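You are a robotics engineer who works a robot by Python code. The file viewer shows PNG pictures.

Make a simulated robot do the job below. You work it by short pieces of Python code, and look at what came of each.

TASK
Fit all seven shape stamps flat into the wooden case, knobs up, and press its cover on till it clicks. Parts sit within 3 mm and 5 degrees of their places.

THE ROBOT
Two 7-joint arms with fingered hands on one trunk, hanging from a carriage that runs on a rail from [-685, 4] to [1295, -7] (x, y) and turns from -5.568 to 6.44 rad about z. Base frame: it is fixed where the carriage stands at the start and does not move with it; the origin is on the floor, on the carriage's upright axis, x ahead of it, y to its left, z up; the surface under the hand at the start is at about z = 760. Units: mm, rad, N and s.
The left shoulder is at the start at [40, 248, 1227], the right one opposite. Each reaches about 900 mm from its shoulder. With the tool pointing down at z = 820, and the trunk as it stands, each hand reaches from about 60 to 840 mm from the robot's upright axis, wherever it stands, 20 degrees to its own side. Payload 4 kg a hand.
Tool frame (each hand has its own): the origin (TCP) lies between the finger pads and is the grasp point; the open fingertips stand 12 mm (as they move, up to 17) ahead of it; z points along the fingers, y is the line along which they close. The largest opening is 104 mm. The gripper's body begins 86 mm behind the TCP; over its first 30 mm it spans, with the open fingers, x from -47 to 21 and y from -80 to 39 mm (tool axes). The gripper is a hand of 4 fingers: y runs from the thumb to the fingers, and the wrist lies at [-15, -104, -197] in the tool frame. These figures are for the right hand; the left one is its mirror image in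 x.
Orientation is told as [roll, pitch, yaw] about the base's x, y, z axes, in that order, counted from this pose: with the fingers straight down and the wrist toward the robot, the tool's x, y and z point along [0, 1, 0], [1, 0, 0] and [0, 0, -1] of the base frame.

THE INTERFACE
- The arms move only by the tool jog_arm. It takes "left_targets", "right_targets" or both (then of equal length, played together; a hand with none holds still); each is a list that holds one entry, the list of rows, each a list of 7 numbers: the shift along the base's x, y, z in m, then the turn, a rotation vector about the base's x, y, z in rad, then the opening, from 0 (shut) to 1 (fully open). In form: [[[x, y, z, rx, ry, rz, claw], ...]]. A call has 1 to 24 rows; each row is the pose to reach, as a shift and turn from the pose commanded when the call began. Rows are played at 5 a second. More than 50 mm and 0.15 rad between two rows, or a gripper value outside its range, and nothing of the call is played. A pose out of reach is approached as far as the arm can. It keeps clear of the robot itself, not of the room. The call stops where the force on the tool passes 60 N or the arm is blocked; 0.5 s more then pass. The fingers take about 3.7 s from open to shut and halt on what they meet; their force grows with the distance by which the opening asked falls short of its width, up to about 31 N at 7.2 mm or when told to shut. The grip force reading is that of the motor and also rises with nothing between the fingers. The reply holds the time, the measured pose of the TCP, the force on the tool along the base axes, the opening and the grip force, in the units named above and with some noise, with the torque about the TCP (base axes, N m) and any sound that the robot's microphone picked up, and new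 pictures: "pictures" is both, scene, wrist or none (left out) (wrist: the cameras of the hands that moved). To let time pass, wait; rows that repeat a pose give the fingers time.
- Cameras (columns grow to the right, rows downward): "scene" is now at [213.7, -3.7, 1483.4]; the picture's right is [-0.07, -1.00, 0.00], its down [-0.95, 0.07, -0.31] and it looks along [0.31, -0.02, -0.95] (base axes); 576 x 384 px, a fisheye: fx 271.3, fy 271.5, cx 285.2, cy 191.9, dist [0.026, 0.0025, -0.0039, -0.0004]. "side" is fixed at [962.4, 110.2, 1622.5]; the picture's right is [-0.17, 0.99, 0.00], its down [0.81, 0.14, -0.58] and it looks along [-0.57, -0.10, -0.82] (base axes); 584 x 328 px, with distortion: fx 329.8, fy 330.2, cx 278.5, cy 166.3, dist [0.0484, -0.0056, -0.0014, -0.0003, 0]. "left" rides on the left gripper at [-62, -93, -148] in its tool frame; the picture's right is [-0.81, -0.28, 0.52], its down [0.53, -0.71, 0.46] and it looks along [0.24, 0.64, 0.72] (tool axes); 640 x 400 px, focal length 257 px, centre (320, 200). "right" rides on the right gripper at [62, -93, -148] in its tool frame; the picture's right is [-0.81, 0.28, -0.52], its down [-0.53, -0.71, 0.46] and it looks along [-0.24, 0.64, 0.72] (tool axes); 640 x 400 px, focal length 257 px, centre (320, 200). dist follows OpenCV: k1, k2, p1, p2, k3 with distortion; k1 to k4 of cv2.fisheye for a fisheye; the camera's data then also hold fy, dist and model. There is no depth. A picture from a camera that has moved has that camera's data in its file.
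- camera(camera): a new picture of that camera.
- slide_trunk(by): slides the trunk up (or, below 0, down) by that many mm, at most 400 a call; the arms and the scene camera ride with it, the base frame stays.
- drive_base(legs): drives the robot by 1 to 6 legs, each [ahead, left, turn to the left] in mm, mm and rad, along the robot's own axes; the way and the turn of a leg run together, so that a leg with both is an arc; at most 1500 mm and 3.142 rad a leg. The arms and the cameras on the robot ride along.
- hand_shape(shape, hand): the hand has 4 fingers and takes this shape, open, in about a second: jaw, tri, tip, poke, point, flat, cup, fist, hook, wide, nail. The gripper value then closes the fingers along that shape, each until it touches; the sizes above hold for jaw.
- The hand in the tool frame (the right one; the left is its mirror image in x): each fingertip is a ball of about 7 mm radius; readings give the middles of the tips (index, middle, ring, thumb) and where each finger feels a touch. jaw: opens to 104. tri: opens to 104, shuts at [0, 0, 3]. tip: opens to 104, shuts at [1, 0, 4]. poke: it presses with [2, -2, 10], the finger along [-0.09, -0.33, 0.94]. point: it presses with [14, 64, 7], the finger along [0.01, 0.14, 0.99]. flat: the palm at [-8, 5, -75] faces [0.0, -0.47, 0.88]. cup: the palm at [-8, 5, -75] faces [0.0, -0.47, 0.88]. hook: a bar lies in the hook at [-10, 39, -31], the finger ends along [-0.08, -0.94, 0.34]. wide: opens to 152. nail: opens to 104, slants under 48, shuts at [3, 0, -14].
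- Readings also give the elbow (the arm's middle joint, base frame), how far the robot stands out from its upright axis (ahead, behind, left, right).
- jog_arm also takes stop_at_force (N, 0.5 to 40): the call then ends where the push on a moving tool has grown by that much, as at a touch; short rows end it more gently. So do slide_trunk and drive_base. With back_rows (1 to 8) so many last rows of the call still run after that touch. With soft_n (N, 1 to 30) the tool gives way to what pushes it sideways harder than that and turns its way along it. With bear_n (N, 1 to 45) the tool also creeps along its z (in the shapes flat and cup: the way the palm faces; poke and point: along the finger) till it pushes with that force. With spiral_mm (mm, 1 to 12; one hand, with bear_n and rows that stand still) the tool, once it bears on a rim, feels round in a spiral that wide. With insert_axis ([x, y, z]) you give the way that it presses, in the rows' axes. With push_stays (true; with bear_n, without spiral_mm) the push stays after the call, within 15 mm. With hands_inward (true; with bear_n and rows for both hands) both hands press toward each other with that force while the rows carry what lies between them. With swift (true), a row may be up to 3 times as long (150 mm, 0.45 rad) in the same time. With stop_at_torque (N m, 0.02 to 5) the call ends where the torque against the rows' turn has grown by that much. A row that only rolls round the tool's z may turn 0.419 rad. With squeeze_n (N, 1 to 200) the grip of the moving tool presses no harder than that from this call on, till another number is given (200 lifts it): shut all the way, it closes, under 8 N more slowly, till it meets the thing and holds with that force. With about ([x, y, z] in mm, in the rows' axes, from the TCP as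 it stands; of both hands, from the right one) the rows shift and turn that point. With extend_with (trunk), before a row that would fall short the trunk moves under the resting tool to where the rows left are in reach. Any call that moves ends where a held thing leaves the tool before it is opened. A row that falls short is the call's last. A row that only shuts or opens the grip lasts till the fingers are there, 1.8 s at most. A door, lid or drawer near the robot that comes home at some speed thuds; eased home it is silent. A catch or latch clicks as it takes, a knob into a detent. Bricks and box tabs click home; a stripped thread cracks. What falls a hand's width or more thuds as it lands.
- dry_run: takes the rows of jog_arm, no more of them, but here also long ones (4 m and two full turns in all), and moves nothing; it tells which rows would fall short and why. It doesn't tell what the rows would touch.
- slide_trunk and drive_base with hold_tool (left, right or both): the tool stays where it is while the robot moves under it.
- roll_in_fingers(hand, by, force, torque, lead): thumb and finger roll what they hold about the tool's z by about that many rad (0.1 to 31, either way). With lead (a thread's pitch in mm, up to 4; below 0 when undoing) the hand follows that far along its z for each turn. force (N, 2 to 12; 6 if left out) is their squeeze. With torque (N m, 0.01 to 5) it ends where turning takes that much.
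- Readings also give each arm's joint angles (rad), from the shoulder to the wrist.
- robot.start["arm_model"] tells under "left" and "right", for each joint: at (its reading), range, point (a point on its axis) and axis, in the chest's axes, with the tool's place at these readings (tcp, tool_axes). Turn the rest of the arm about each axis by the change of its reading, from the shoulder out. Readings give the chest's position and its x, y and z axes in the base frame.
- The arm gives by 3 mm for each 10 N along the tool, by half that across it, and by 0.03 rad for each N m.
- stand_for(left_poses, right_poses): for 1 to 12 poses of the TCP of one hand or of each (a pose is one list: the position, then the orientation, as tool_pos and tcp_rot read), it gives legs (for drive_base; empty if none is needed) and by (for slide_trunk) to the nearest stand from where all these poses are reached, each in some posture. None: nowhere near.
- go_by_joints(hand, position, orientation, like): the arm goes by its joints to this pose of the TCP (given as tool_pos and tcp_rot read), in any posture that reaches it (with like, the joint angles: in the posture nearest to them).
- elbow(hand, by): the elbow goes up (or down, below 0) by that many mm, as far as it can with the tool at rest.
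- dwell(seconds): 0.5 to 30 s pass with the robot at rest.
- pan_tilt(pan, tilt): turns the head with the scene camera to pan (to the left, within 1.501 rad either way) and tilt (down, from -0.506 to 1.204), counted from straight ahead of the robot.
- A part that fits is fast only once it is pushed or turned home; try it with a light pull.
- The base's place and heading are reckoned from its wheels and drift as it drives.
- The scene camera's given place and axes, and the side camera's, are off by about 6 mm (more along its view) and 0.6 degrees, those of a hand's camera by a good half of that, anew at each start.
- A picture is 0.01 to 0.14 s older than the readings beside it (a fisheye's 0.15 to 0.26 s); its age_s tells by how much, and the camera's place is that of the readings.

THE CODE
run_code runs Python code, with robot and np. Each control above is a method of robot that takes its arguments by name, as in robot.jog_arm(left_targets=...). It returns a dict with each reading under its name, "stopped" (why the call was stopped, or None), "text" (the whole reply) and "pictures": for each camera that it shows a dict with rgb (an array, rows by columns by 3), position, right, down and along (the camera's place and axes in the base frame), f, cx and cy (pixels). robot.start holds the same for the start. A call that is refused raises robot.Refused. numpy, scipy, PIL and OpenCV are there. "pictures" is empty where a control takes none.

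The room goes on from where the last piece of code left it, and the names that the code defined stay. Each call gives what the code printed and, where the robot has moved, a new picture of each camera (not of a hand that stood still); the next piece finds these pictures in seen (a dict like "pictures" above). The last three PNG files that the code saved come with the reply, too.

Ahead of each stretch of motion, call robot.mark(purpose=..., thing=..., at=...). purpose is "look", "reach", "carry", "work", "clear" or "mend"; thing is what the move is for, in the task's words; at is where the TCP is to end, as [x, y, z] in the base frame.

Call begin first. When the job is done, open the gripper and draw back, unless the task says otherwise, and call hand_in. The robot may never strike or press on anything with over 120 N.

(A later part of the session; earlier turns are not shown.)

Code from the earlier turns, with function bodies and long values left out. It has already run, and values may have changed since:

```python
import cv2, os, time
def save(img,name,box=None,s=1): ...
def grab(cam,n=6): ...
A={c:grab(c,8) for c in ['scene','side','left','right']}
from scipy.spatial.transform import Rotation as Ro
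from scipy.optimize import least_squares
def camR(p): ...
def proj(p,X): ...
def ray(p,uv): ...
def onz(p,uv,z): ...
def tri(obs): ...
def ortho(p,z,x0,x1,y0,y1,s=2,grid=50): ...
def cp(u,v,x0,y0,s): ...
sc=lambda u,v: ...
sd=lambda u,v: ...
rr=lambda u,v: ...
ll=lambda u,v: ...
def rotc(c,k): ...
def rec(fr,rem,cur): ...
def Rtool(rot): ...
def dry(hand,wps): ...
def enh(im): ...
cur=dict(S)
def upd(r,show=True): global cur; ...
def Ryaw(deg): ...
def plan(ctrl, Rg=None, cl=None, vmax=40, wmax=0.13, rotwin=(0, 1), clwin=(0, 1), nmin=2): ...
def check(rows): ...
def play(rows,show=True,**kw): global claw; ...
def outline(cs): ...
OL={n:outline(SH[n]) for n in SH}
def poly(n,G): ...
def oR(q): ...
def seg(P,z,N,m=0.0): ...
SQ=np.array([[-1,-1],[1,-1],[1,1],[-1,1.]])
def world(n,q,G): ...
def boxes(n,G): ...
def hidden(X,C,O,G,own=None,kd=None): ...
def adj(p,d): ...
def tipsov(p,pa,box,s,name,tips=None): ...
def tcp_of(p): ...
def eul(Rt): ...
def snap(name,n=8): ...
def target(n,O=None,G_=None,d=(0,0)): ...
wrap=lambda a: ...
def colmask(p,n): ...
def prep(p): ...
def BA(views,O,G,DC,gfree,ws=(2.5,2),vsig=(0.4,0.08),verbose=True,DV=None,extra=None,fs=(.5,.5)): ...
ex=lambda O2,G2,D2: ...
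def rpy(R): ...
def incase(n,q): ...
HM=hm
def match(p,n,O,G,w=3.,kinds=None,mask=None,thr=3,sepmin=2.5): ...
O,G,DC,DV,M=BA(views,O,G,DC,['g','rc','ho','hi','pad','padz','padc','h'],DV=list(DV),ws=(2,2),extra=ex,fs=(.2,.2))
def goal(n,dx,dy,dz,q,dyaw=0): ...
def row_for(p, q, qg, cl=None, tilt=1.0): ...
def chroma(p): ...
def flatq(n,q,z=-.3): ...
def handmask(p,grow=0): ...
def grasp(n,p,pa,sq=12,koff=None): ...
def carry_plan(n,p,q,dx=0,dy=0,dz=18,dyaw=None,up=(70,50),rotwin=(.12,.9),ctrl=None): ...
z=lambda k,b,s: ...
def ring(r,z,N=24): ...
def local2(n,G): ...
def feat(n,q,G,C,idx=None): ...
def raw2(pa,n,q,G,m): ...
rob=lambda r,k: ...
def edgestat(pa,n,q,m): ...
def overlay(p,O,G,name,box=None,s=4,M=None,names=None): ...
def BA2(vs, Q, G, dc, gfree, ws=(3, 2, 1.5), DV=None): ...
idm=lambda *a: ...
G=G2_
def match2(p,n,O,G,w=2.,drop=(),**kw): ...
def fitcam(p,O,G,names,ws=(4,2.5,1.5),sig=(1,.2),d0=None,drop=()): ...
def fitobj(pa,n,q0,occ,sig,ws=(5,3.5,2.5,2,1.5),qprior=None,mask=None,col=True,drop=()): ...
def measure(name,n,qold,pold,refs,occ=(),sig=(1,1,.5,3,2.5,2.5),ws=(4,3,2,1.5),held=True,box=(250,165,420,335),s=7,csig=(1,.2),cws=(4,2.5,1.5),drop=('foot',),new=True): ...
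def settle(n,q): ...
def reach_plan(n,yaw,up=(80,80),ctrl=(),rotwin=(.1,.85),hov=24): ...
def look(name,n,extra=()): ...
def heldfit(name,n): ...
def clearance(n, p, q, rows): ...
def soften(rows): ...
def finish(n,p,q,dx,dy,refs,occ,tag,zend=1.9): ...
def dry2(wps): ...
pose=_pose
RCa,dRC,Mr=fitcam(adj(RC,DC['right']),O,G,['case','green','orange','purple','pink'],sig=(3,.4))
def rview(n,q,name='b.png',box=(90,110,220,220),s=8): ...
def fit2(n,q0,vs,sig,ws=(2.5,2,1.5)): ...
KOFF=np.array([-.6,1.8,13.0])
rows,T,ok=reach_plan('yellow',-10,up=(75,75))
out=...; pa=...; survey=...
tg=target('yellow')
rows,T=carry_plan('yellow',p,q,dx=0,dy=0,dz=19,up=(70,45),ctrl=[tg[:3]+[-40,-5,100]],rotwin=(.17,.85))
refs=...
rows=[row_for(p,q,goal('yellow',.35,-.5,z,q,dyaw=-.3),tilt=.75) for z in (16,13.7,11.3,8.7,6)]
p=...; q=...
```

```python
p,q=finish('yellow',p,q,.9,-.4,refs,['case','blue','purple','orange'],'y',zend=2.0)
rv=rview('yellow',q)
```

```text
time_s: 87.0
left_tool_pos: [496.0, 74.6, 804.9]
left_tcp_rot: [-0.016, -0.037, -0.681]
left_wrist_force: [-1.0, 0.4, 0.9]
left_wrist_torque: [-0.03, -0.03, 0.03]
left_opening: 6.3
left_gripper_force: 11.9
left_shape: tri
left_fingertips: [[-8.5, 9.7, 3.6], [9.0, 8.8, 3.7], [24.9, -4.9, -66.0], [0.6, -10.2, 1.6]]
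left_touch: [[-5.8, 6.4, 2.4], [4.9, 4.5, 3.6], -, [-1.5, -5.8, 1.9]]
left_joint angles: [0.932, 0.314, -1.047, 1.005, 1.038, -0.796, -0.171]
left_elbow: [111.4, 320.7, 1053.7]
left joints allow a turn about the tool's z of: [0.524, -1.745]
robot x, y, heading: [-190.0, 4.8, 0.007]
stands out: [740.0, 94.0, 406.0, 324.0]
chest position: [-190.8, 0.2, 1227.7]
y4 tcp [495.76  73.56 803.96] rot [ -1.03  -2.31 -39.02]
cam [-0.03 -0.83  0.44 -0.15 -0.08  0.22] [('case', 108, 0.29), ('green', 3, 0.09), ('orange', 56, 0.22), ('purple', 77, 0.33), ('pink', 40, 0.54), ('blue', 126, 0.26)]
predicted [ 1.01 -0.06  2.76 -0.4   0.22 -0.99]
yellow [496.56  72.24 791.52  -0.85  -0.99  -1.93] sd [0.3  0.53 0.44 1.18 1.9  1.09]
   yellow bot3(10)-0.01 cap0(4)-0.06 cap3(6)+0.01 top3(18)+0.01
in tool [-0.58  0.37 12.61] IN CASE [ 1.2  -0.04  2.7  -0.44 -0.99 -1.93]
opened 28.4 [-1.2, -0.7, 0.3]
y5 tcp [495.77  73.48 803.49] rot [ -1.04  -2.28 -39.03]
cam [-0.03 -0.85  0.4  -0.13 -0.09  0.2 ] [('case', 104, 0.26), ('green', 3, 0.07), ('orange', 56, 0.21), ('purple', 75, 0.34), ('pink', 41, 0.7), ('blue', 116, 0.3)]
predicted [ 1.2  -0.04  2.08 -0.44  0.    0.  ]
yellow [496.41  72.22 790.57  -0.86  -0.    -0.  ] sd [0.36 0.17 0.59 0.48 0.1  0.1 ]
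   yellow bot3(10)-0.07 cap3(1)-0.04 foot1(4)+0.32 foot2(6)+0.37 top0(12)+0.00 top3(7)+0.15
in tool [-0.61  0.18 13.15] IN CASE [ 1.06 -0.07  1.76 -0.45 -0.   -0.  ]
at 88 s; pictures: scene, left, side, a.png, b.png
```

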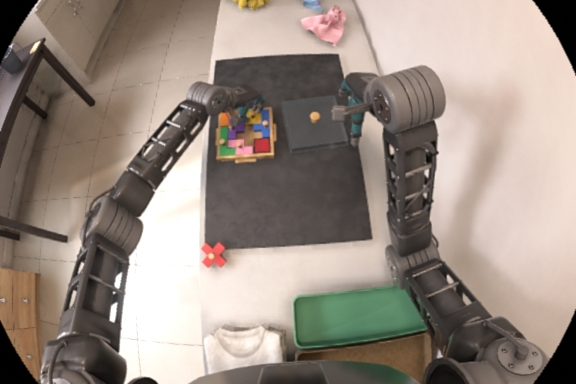

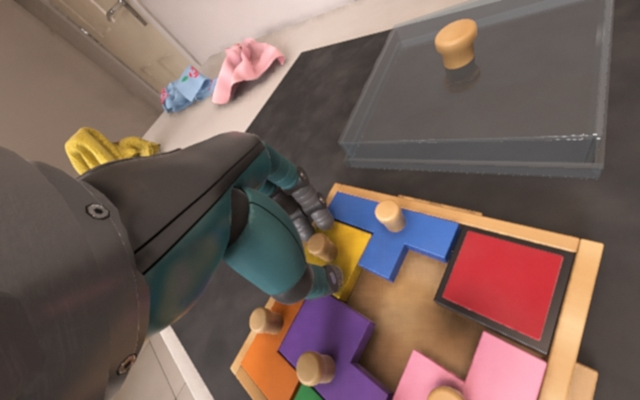

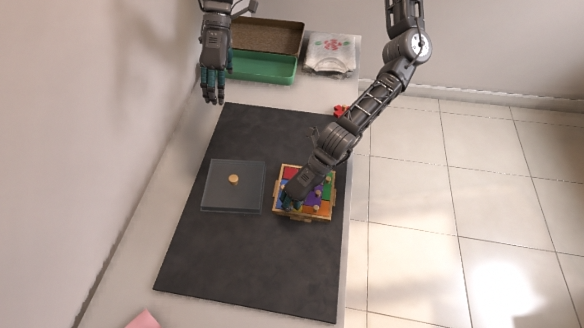

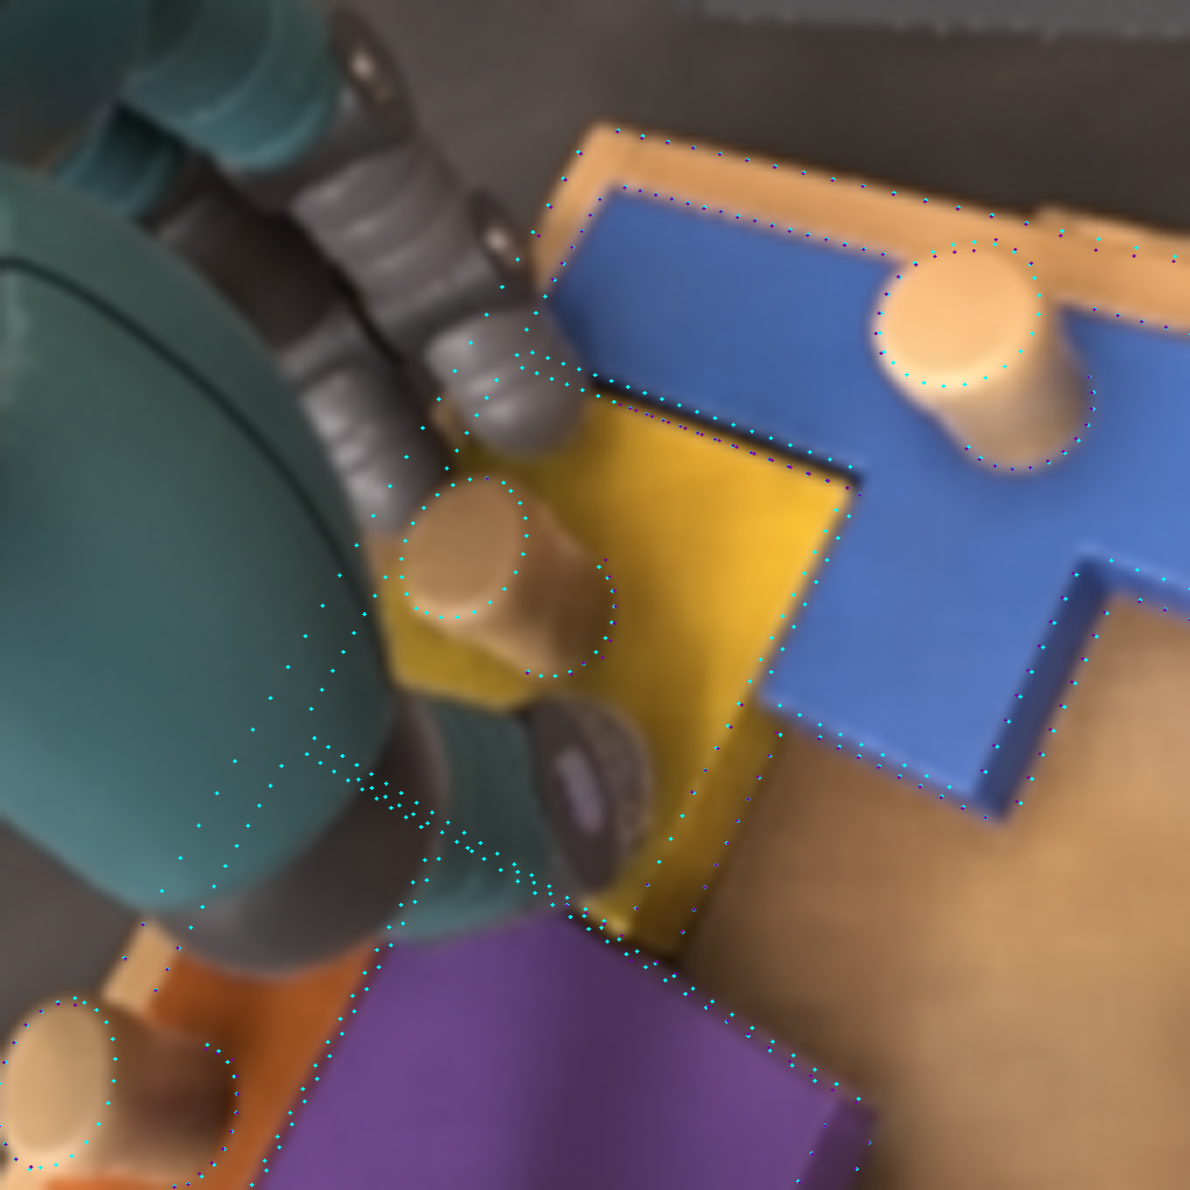

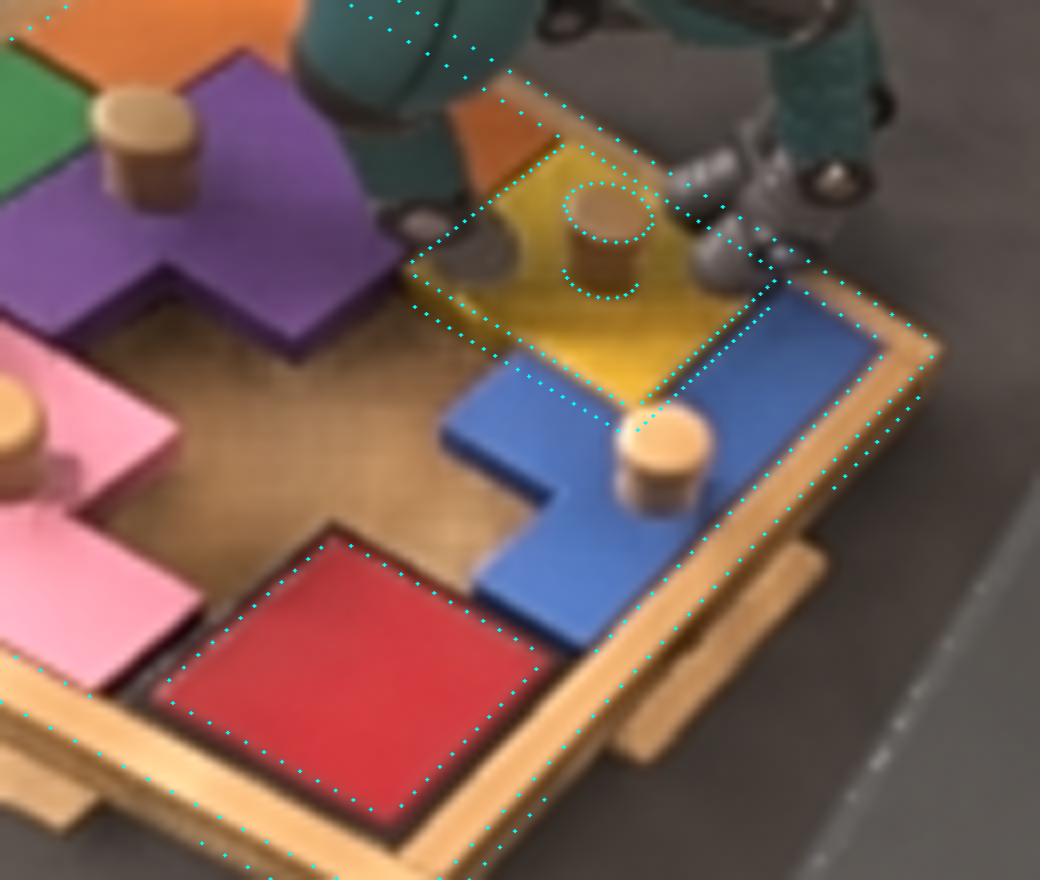

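```python
qr=O['red']; Rtl=Ro.from_rotvec(np.radians([qr[4],qr[5],0])).as_matrix(); Rg=Rtl@Ryaw(-110); T=qr[:3]-Rg@KOFF; p0,_=pose(); up=Rtl[:,2]
rows=plan([p0+[0,0,80],p0+[0,0,80],T+[0,0,85],T+up*26],Rg,.33,rotwin=(.1,.8),wmax=.142,clwin=(.1,.3))
a=np.array(rows); print((a[:,:3]*1000+p0).round(0).tolist())
last=a[-1].copy(); last[:3]-=up*.028
if check(rows+[last.tolist()]):
    robot.mark(purpose='reach',thing='red cross stamp',at=[float(x) for x in T])
    play(rows)
    p=snap('r0'); pa=adj(p,DC['left'])
    qq,m=fitobj(pa,'red',qr,{},(2,2,.8,2,2,2),col=False)
    print('knob in tool',(p['Rt'].T@(qq[:3]-p['tcp'])).round(2))
    overlay(pa,{'red':qq},G,'a.png',(240,160,440,360),5,M=[m])
    ra,out=survey(['green','orange','purple','pink','blue','yellow'])
```

```text
[[496.0, 74.0, 816.0], [491.0, 75.0, 841.0], [463.0, 83.0, 863.0], [429.0, 93.0, 870.0], [394.0, 104.0, 873.0], [358.0, 114.0, 873.0], [323.0, 124.0, 872.0], [288.0, 135.0, 870.0], [253.0, 145.0, 867.0], [218.0, 155.0, 864.0], [183.0, 165.0, 859.0], [147.0, 176.0, 852.0], [112.0, 186.0, 841.0], [90.0, 192.0, 829.0], [84.0, 194.0, 819.0]]
DRY: every row is in reach
time_s: 91.8
left_tool_pos: [83.0, 194.5, 818.6]
left_tcp_rot: [0.185, 0.056, -1.907]
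left_wrist_force: [-0.1, -1.0, 0.2]
left_wrist_torque: [0.0, -0.02, 0.0]
left_opening: 34.1
left_gripper_force: 0.0
left_shape: tri
left_fingertips: [[-8.9, 24.5, 4.3], [8.7, 23.7, 3.9], [24.6, -7.4, -54.7], [0.3, -24.7, 3.1]]
left_joint angles: [0.463, 1.351, -1.141, 2.337, 1.421, -0.801, -1.197]
left_elbow: [-96.1, 561.1, 1143.4]
left joints allow a turn about the tool's z of: [3.491, -0.524]
robot x, y, heading: [-190.0, 4.8, 0.007]
stands out: [586.0, 94.0, 631.0, 324.0]
chest position: [-190.7, 0.1, 1227.4]
r0 tcp [ 82.58 193.58 817.68] rot [  10.57    3.15 -109.26]
red [ 88.08 192.37 778.82  45.17  -0.55 -11.46] sd [0.13 0.28 0.41 0.17 0.29 0.35]
   red bot5(9)+0.23 bot6(9)-0.06 bot7(9)-0.44 bot8(9)-0.18 bot10(8)+0.07 cap1(2)+0.07 cap2(6)-0.12 cap3(5)-0.16 foot0(6)-0.11 foot1(4)-0.23 foot3(1)-0.17 top0(7)-0.06 top1(6)-0.06 top4(2)-0.02 top6(9)+0.26 top9(9)+0.03 top10(9)+0.79 top11(9)+0.04
knob in tool [-1.64  1.46 39.21]
cam [-0.14 -0.84  0.16 -0.15 -0.09  0.06] [('case', 94, 0.09), ('green', 52, 0.21), ('orange', 60, 0.13), ('purple', 44, 0.16), ('pink', 47, 0.07), ('blue', 48, 0.1), ('yellow', 49, 0.12)]
green [407.34 161.29 790.89 -90.65  -0.    -0.  ] sd [0.18 0.12 0.01 0.3  0.01 0.01]
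   green cap0(2)-0.42 cap1(4)+0.15 cap2(4)+0.02 foot0(4)-0.13 foot2(2)-0.75 foot3(6)-0.29 top5(29)-0.13
   in case [-1.15  0.86  2.08 -0.24 -0.   -0.  ]
orange [509.34 135.16 790.89 179.38  -0.    -0.  ] sd [0.16 0.14 0.01 0.46 0.01 0.01]
   orange cap1(3)-0.10 cap2(5)+0.04 cap3(3)-0.10 foot0(6)-0.08 foot1(3)-0.11 foot3(3)-0.41 top0(18)-0.07 top5(19)-0.02
   in case [ 1.04  0.47  2.08 -0.21 -0.   -0.  ]
purple [459.55 135.69 790.89 -91.46  -0.     0.  ] sd [0.19 0.17 0.01 0.74 0.01 0.01]
   purple bot1(7)+0.26 bot2(9)+0.12 bot3(9)+0.43 cap0(3)-0.49 cap1(3)+0.09 cap2(2)-0.07 foot0(3)-0.12 foot2(2)-0.66 foot3(6)-0.09
   in case [ 1.24  0.64  2.08 -1.04 -0.    0.  ]
pink [395.5  111.72 790.89  88.03  -0.     0.  ] sd [0.13 0.15 0.01 0.49 0.01 0.01]
   pink bot1(8)+0.40 cap0(3)+0.17 cap2(2)+0.17 cap3(6)-0.18 foot0(2)-0.04 foot1(6)+0.01 foot2(4)+0.17 top0(9)-0.00 top2(7)-0.05
   in case [-0.14  1.21  2.08 -1.56 -0.    0.  ]
blue [457.98  34.57 790.89  -0.35  -0.    -0.  ] sd [0.17 0.17 0.01 0.53 0.01 0.01]
   blue bot5(8)-0.12 cap0(2)+0.05 cap3(4)-0.13 foot1(4)-0.02 foot2(6)+0.09 foot3(2)+0.06 top1(9)-0.01 top4(6)-0.04 top6(9)-0.02
   in case [ 0.4  -0.49  2.08  0.06 -0.   -0.  ]
yellow [496.17  72.04 790.89  -0.41  -0.    -0.  ] sd [0.18 0.19 0.01 0.92 0.01 0.01]
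   yellow bot3(7)+0.61 cap0(6)-0.27 cap1(3)+0.14 cap3(4)+0.10 foot1(3)-0.40 foot2(6)-0.19 foot3(2)-0.03 top1(18)+0.00
   in case [ 0.83 -0.24  2.08  0.   -0.   -0.  ]
at 92 s; pictures: scene, left, side, a.png, b.png
```

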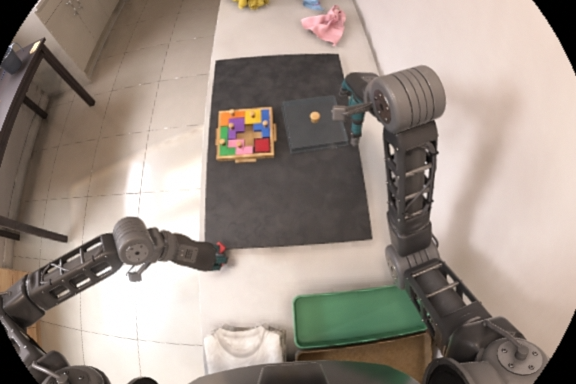

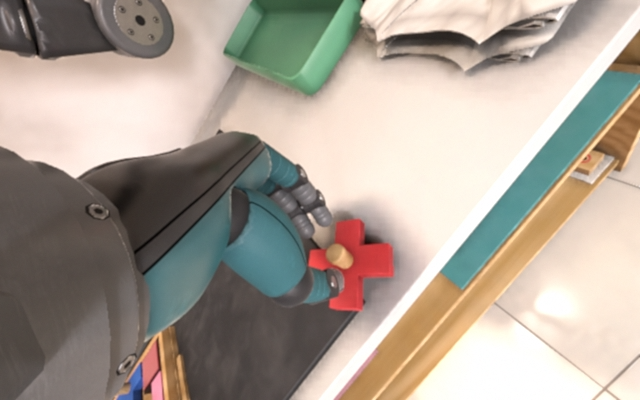

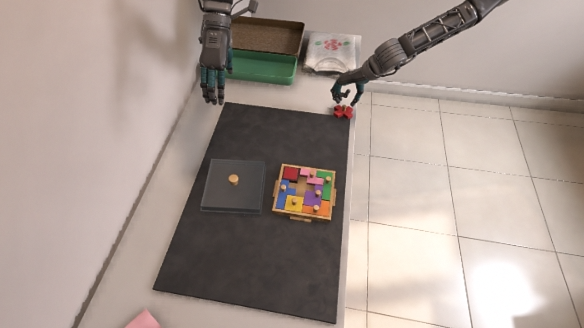

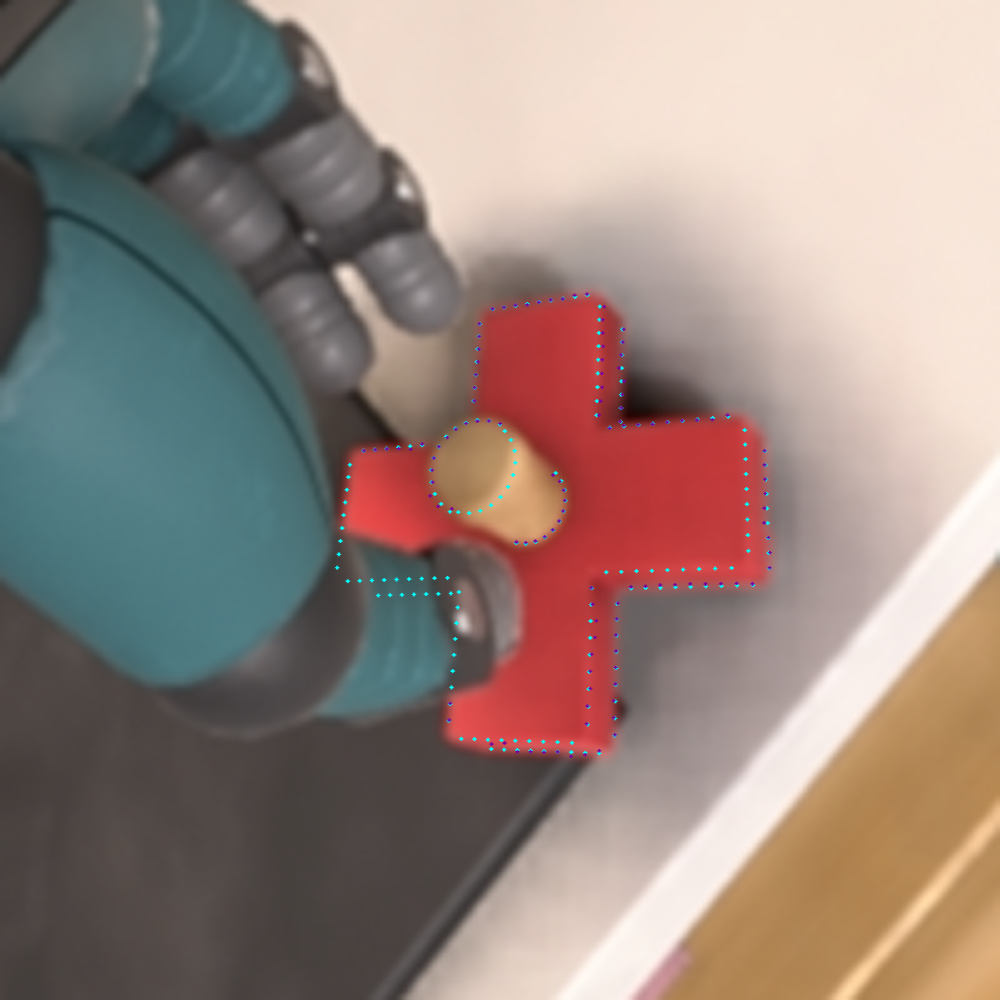

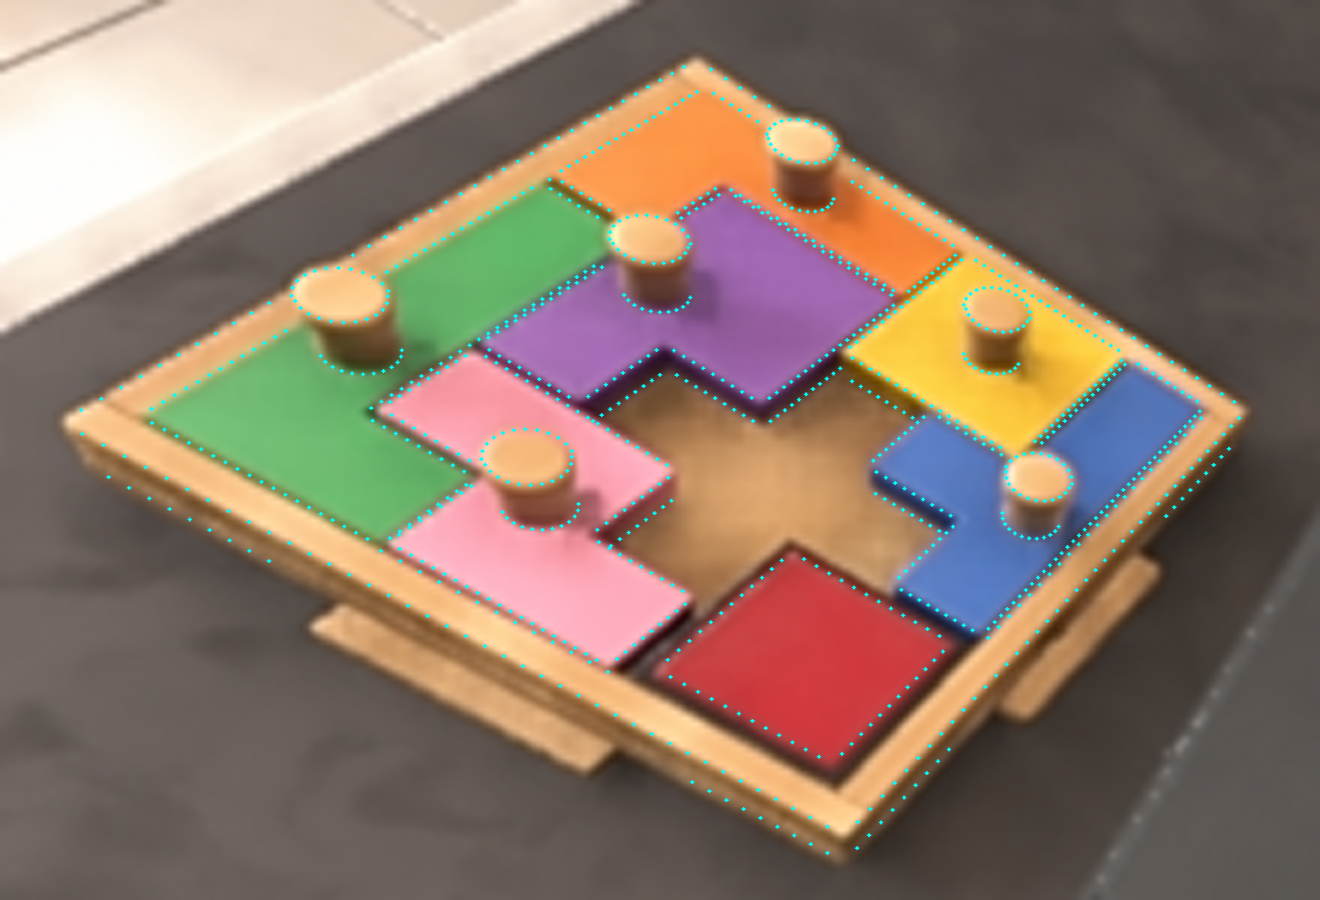

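```python
for n in out: O[n]=(O[n]+out[n])/2
O['red']=qq
sh=qq[:3]-p['Rt']@[-.8,1.4,13.0]-p['tcp']; ax=p['Rt'][:,2]; al=sh@ax; lat=sh-al*ax; print(sh.round(2))
rows=[[float(x) for x in (*((lat*min(1,2*f)+ax*al*f)/1000),0,0,0,c)] for f,c in [(.35,.3),(.7,.27),(.92,.24),(1,.2),(1,0),(1,0)]]
play(rows,squeeze_n=12)
p,q=heldfit('r1','red')
qg=target('red'); qg[2]+=19; qg[3]+=90
dR=oR(qg)@oR(q).T; T=qg[:3]+dR@(p['tcp']-q[:3]); Rg=dR@p['Rt']; p0,_=pose()
rows=soften(plan([p0+[-3,0,55],p0+[0,0,75],T+[-40,10,90],T+[0,0,50],T],Rg,rotwin=(.15,.8),wmax=.142))
print(T.round(1),eul(Rg).round(1)); print((np.array(rows)[:,:3]*1000+p0).round(0).tolist())
clearance('red',p,q,rows); check(rows)
```

```text
[  4.21  -0.03 -25.88]
time_s: 95.2
left_tool_pos: [88.5, 193.9, 793.1]
left_tcp_rot: [0.186, 0.054, -1.905]
left_wrist_force: [0.1, 0.0, 1.2]
left_mean force: [0.18, -0.14, 0.83]
left_wrist_torque: [-0.04, 0.03, 0.02]
left_opening: 3.7
left_gripper_force: 11.9
left_shape: tri
left_fingertips: [[-9.0, 10.5, 5.0], [8.7, 6.2, 3.5], [25.0, -5.5, -65.4], [-0.5, -9.8, 3.3]]
left_touch: [[-6.3, 7.9, 4.8], [5.2, 3.9, 3.1], -, [-0.7, -5.0, 1.4]]
left_joint angles: [0.438, 1.302, -1.162, 2.267, 1.4, -0.78, -1.232]
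left_elbow: [-89.7, 553.7, 1128.2]
left joints allow a turn about the tool's z of: [3.491, -0.524]
robot x, y, heading: [-190.0, 4.8, 0.007]
stands out: [586.0, 94.0, 627.0, 324.0]
chest position: [-190.5, 0.1, 1227.5]
r1 tcp [ 88.4  193.31 792.44] rot [  10.58    3.12 -109.24]
red [ 88.72 193.2  780.12  44.57  -0.12 -10.49] sd [0.1  0.22 0.29 0.22 0.32 0.29]
   red bot5(7)+0.09 bot6(9)-0.12 bot7(9)-0.75 bot8(9)+0.26 bot10(8)+0.06 cap1(2)-0.33 cap2(6)+0.00 cap3(3)-0.02 top4(4)+0.02 top6(9)-0.66 top8(9)-0.12 top9(9)+0.11 top10(8)+0.11 top11(4)-0.02
in tool [-1.93  0.67 12.16] moved [ 0.64  0.83  1.3  -0.6   0.44  0.98]
[434.3  86.7 820. ] [  0.6  -0.3 -64.5]
[[88.0, 193.0, 805.0], [97.0, 190.0, 829.0], [128.0, 180.0, 849.0], [164.0, 169.0, 861.0], [200.0, 158.0, 868.0], [237.0, 147.0, 873.0], [274.0, 135.0, 876.0], [311.0, 124.0, 877.0], [348.0, 112.0, 875.0], [385.0, 101.0, 869.0], [415.0, 92.0, 855.0], [428.0, 88.0, 840.0], [433.0, 87.0, 830.0], [434.0, 87.0, 824.0], [434.0, 87.0, 820.0]]
clearance [240, 233, 205, 172, 139, 110, 84, 61, 42, 36, 22, 8, 6, 7, 7]
DRY: every row is in reach
at 95 s; pictures: scene, left, side, a.png
```

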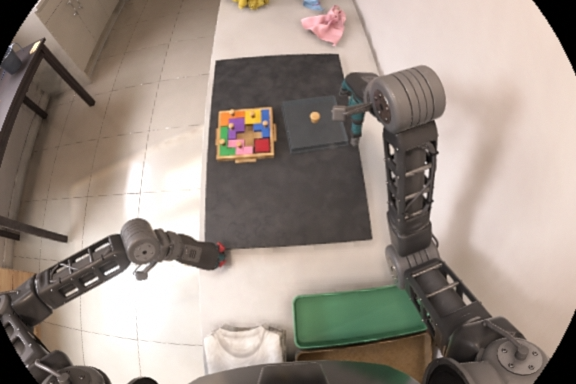

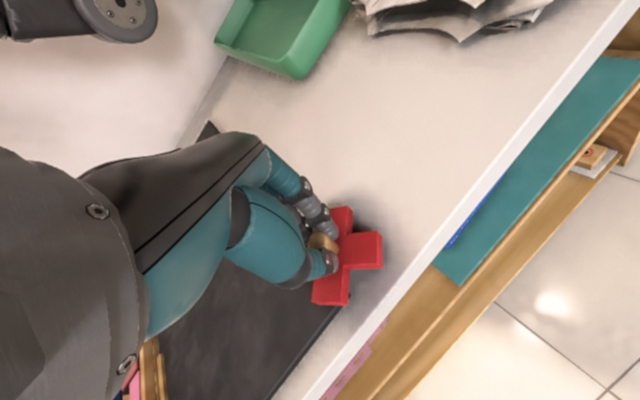

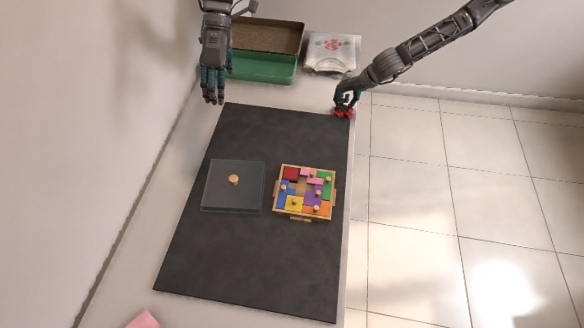

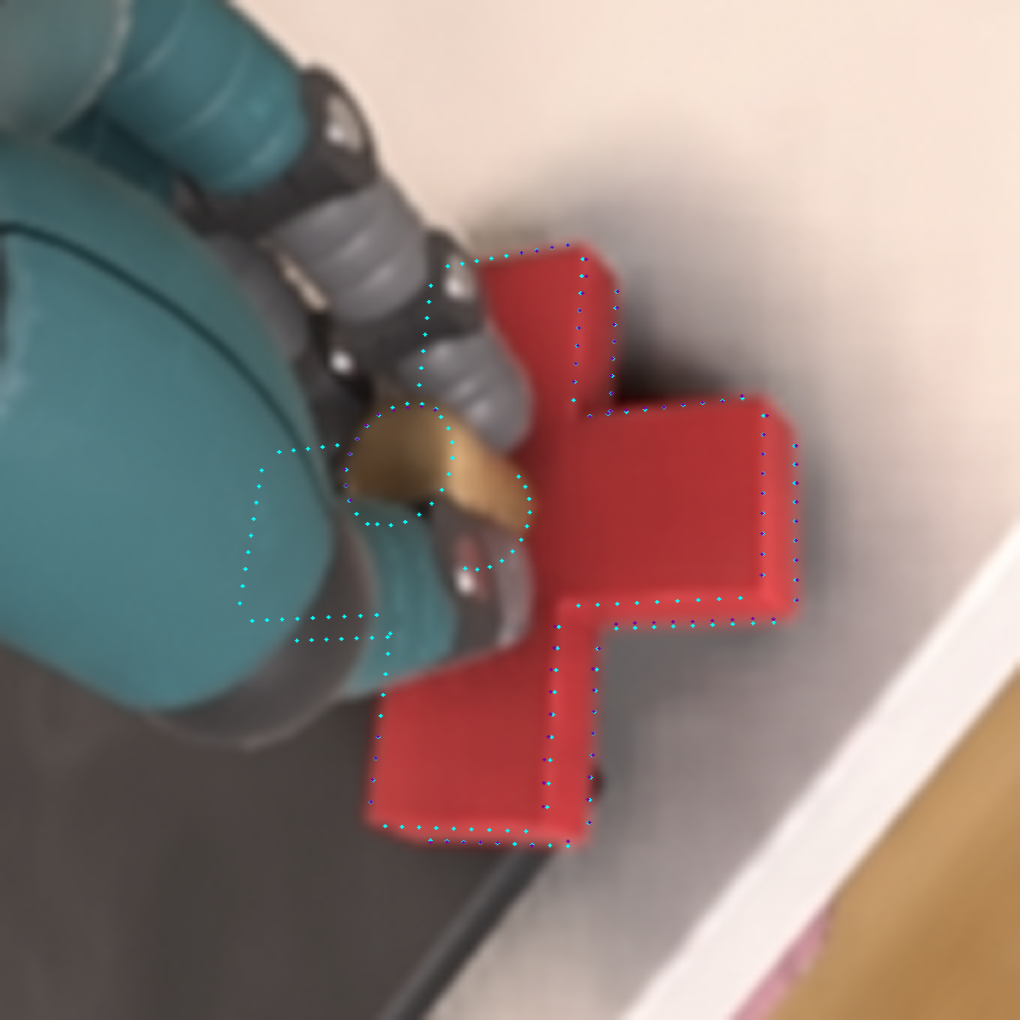

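```python
rows=soften(plan([p0+[-3,0,55],p0+[0,0,75],T+[-10,3,75],T+[3,0,65],T+[0,0,40],T],Rg,rotwin=(.15,.8),wmax=.142,vmax=38))
print((np.array(rows)[:,:3]*1000+p0).round(0).tolist())
if clearance('red',p,q,rows)>4 and check(rows):
    robot.mark(purpose='carry',thing='red cross stamp',at=[float(T[0]),float(T[1]),float(T[2]-17)])
    play(rows)
    refs=['case','green','orange','purple','pink','blue','yellow']
    p,q=measure('r2','red',q,p,refs,sig=(1.5,1.5,1,5,3,3),ws=(6,4,3,2,1.5),csig=(2,.3),cws=(5,3.5,2.5,1.5))
    rv=rview('red',q,box=(70,110,200,220))
```

```text
[[88.0, 193.0, 805.0], [97.0, 190.0, 826.0], [126.0, 181.0, 845.0], [159.0, 171.0, 855.0], [193.0, 161.0, 862.0], [228.0, 150.0, 868.0], [262.0, 140.0, 872.0], [297.0, 129.0, 875.0], [331.0, 119.0, 876.0], [366.0, 108.0, 876.0], [401.0, 97.0, 872.0], [427.0, 89.0, 857.0], [433.0, 87.0, 840.0], [434.0, 87.0, 829.0], [434.0, 87.0, 823.0], [434.0, 87.0, 820.0]]
clearance [240, 233, 206, 174, 143, 114, 89, 70, 49, 43, 39, 24, 9, 7, 7, 7]
DRY: every row is in reach
time_s: 98.8
left_tool_pos: [434.4, 87.9, 818.4]
left_tcp_rot: [0.014, -0.002, -1.136]
left_wrist_force: [0.0, 0.2, 0.6]
left_wrist_torque: [-0.01, -0.01, 0.01]
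left_opening: 5.3
left_gripper_force: 12.0
left_shape: tri
left_fingertips: [[-9.9, 9.9, 4.4], [8.7, 6.2, 3.5], [25.3, -4.2, -65.9], [0.3, -9.8, 2.9]]
left_touch: [[-6.7, 7.2, 4.5], [5.3, 4.4, 3.2], -, [-1.1, -5.8, 2.6]]
left_joint angles: [0.913, 0.45, -1.056, 1.192, 1.332, -0.963, -0.661]
left_elbow: [98.8, 366.0, 1052.8]
left joints allow a turn about the tool's z of: [0.873, -2.793]
robot x, y, heading: [-190.0, 4.8, 0.007]
stands out: [678.0, 94.0, 448.0, 324.0]
chest position: [-190.7, 0.0, 1228.2]
r2 tcp [435.15  88.39 818.49] rot [  0.8   -0.25 -65.09]
cam [-0.08 -1.85  0.7  -0.15  0.03 -0.13] [('case', 80, 0.16), ('green', 42, 0.24), ('orange', 51, 0.14), ('purple', 48, 0.2), ('pink', 65, 0.43), ('blue', 35, 0.26)]
predicted [ 0.86  0.28 17.63 -0.46  0.15 -0.03]
red [434.02  85.78 807.63  84.69   1.94  -4.02] sd [0.2  0.2  0.38 0.29 0.29 0.54]
   red bot5(8)-0.50 bot6(9)-0.02 bot7(9)+0.18 bot8(9)+0.39 bot10(3)-0.69 cap1(2)+0.14 cap2(6)+0.14 cap3(4)+0.15 top4(3)-0.00 top6(6)-1.48 top8(9)-0.27 top9(9)+0.03 top10(4)+0.78 top11(5)-0.03
in tool [-1.61  0.53 10.97] IN CASE [ 1.07  0.54 18.82 -4.9   1.94 -4.02]
at 99 s; pictures: scene, left, side, a.png, b.png
```

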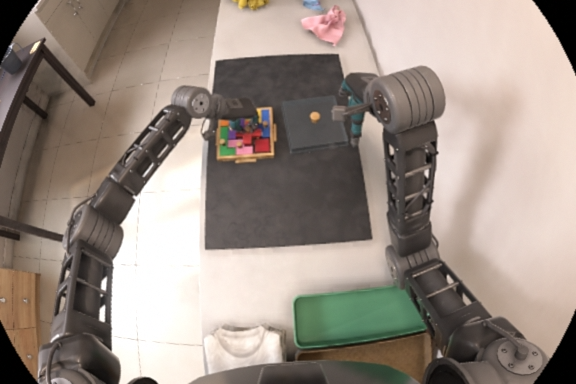

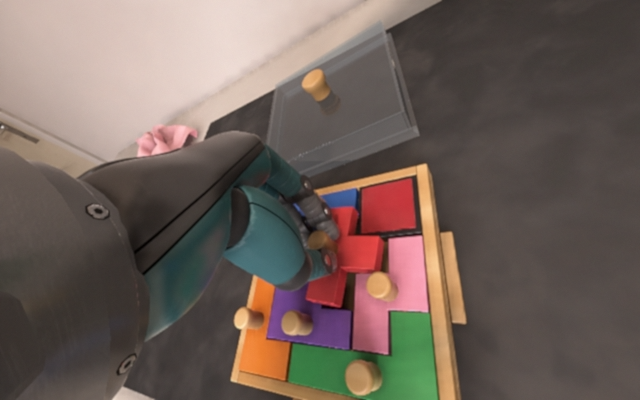

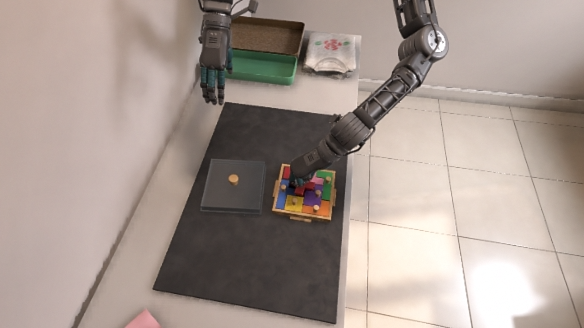

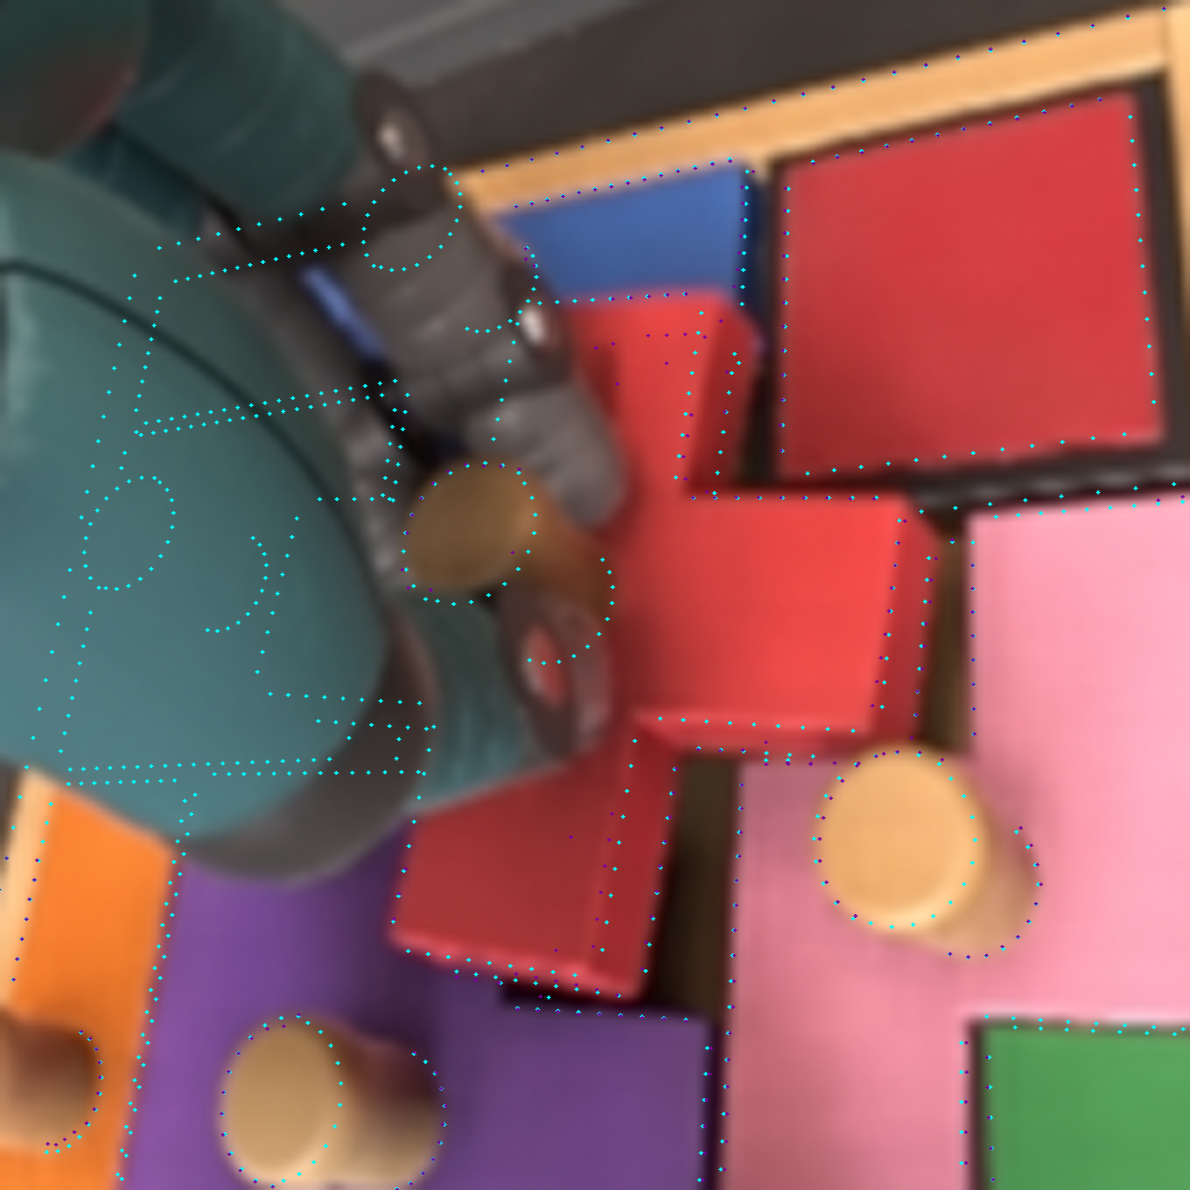

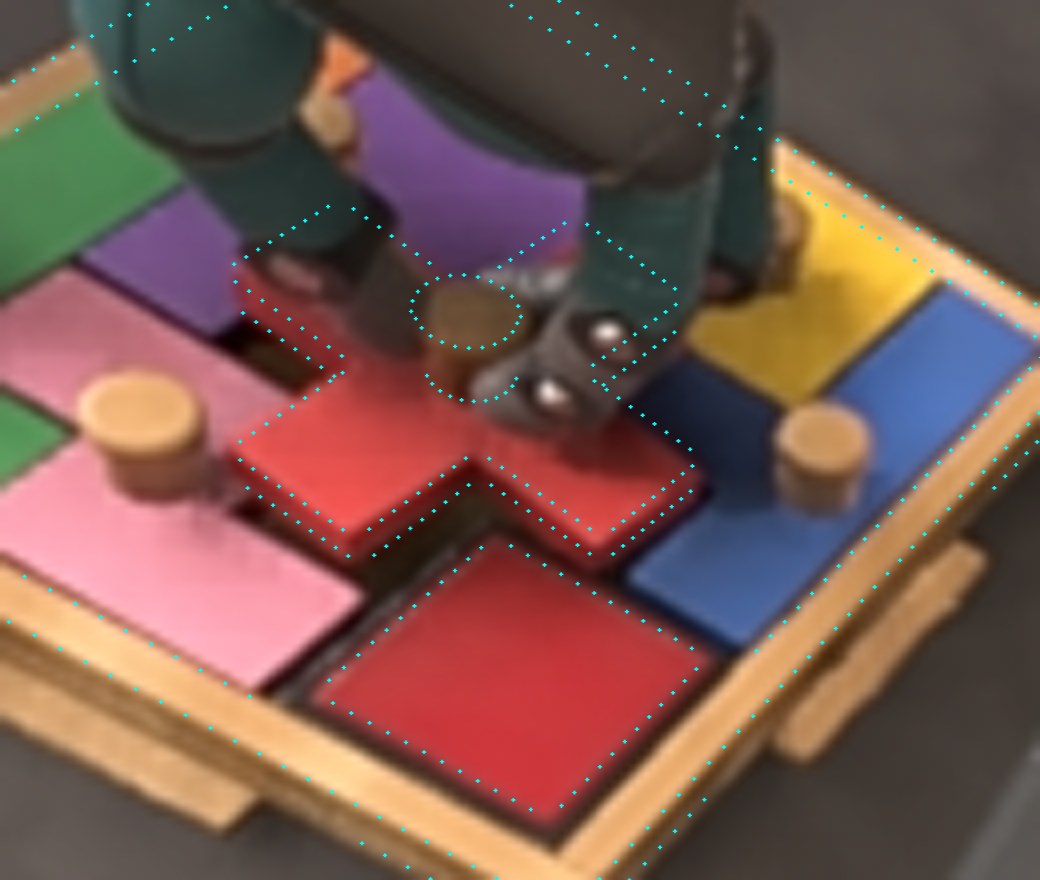

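```python
a_,b_=12.5-G['g'],37.5-G['g']; hh=-G['h']
ptsL=[((-a_,-b_,0),(722,294)),((-a_,-a_,0),(690,495)),((-b_,-a_,0),(903,494)),((-b_,a_,0),(870,722)),((-a_,a_,0),(635,715)),((-a_,b_,0),(585,970)),((a_,b_,0),(390,935)),((-a_,-b_,hh),(760,340)),((-b_,-a_,hh),(940,535)),((-a_,a_,hh),(680,755)),((-a_,b_,hh),(640,997))]
ptsR=[((-b_,a_,0),(232,447)),((-b_,-a_,0),(343,537)),((-a_,-a_,0),(478,452)),((-a_,-b_,0),(600,545)),((a_,-b_,0),(700,475))]
def rs(x):
    R=oR(x)
    return np.r_[np.concatenate([proj(p['pa'],R@X+x[:3])-cp(*u,250,165,7) for X,u in ptsL]),np.concatenate([proj(rv,R@X+x[:3])-cp(*u,70,110,8) for X,u in ptsR])]
x=q.copy(); x[3]-=90; s=least_squares(rs,x); qm=s.x; qm[3]+=90; print(incase('red',qm).round(2),s.fun.round(1))
mk=np.full((400,640),255,np.uint8); cv2.fillPoly(mk,[np.array([cp(*u,70,110,8) for u in [(215,270),(240,270),(345,365),(470,440),(640,400),(740,480),(610,600),(470,520),(350,590),(200,460)]]).round().astype(np.int32)],0)
HM2=HM.copy(); cv2.circle(HM2,(378,284),17,255,-1)
q2,Ms=fit2('red',qm,[(p['pa'],HM2,True,('foot',)),(rv,mk,False,('foot','bot'))],(1,1,1,2,2,2),ws=(2,1.5,1.5))
print('in tool',(p['Rt'].T@(q2[:3]-p['tcp'])).round(2))
overlay(p['pa'],{'red':q2},G,'a.png',(290,195,400,320),9,M=[Ms[0]]);overlay(rv,{'red':q2},G,'b.png',(90,130,170,190),12,M=[Ms[1]]);
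# best-centred pose in the gap
def sd_poly(Y,P):
    return np.array([-cv2.pointPolygonTest(P.astype(np.float32),(float(a),float(b)),True) for a,b in Y])
Rc=oR(O['case']); PP=[((np.c_[poly(k,G),np.zeros(len(OL[k][0]))]@oR(O[k]).T+O[k][:3]-O['case'][:3])@Rc)[:,:2] for k in('purple','pink','blue','yellow')]+[SQ*25-50.65]
Xr=seg(poly('red',G),0,[5]*12)[0][:,:2]; Xr=np.vstack([Xr,poly('red',G)])
def mingap(x):
    c,s_=np.cos(np.radians(x[2])),np.sin(np.radians(x[2])); Y=Xr@np.array([[c,s_],[-s_,c]])+np.array([-12.5,-12.5])+x[:2]
    return min(sd_poly(Y,P).min() for P in PP)
from scipy.optimize import minimize
r=minimize(lambda x:-mingap(x),[0.1,0.1,-.1],method='Nelder-Mead',options=dict(initial_simplex=np.vstack([np.zeros(3),np.eye(3)*.5]))); print(r.x,-r.fun,mingap(np.zeros(3)))
```

```text
[ 0.79 -0.13 17.29 -6.23  4.92  0.64] [ 0.   0.3 -1.2  0.2 -0.1 -0.1  0.1  0.6  0.5 -0.4  0.2 -0.1 -0.3  0.4  0.1  0.1 -0.   0.2  0.7 -1.2 -0.3 -0.1 -1.  -0.5  1.1 -0.1 -0.2  0.5 -0.2  0.4  0.
  0.1]
red [ 0.89 -0.15 17.58 -7.24  2.83  0.17] sd [0.12 0.1  0.21 0.2  0.27 0.36]
   red bot5(8)+0.05 bot6(9)+0.03 bot7(5)+0.29 bot8(8)-0.07 bot10(7)-0.02 cap1(2)-0.08 cap2(6)-0.08 cap3(3)-0.13 top4(3)+0.05 top6(6)-0.43 top8(9)+0.28 top9(9)+0.09 top10(9)+0.28 top11(6)+0.04
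   red top0(7)-0.08 top7(9)+0.12
in tool [-2.09  1.07 12.2 ]
[ 0.25468751  0.22272308 -0.13762306] 1.42787012509279 1.1271289657931087
at 99 s; pictures: a.png, b.png
```

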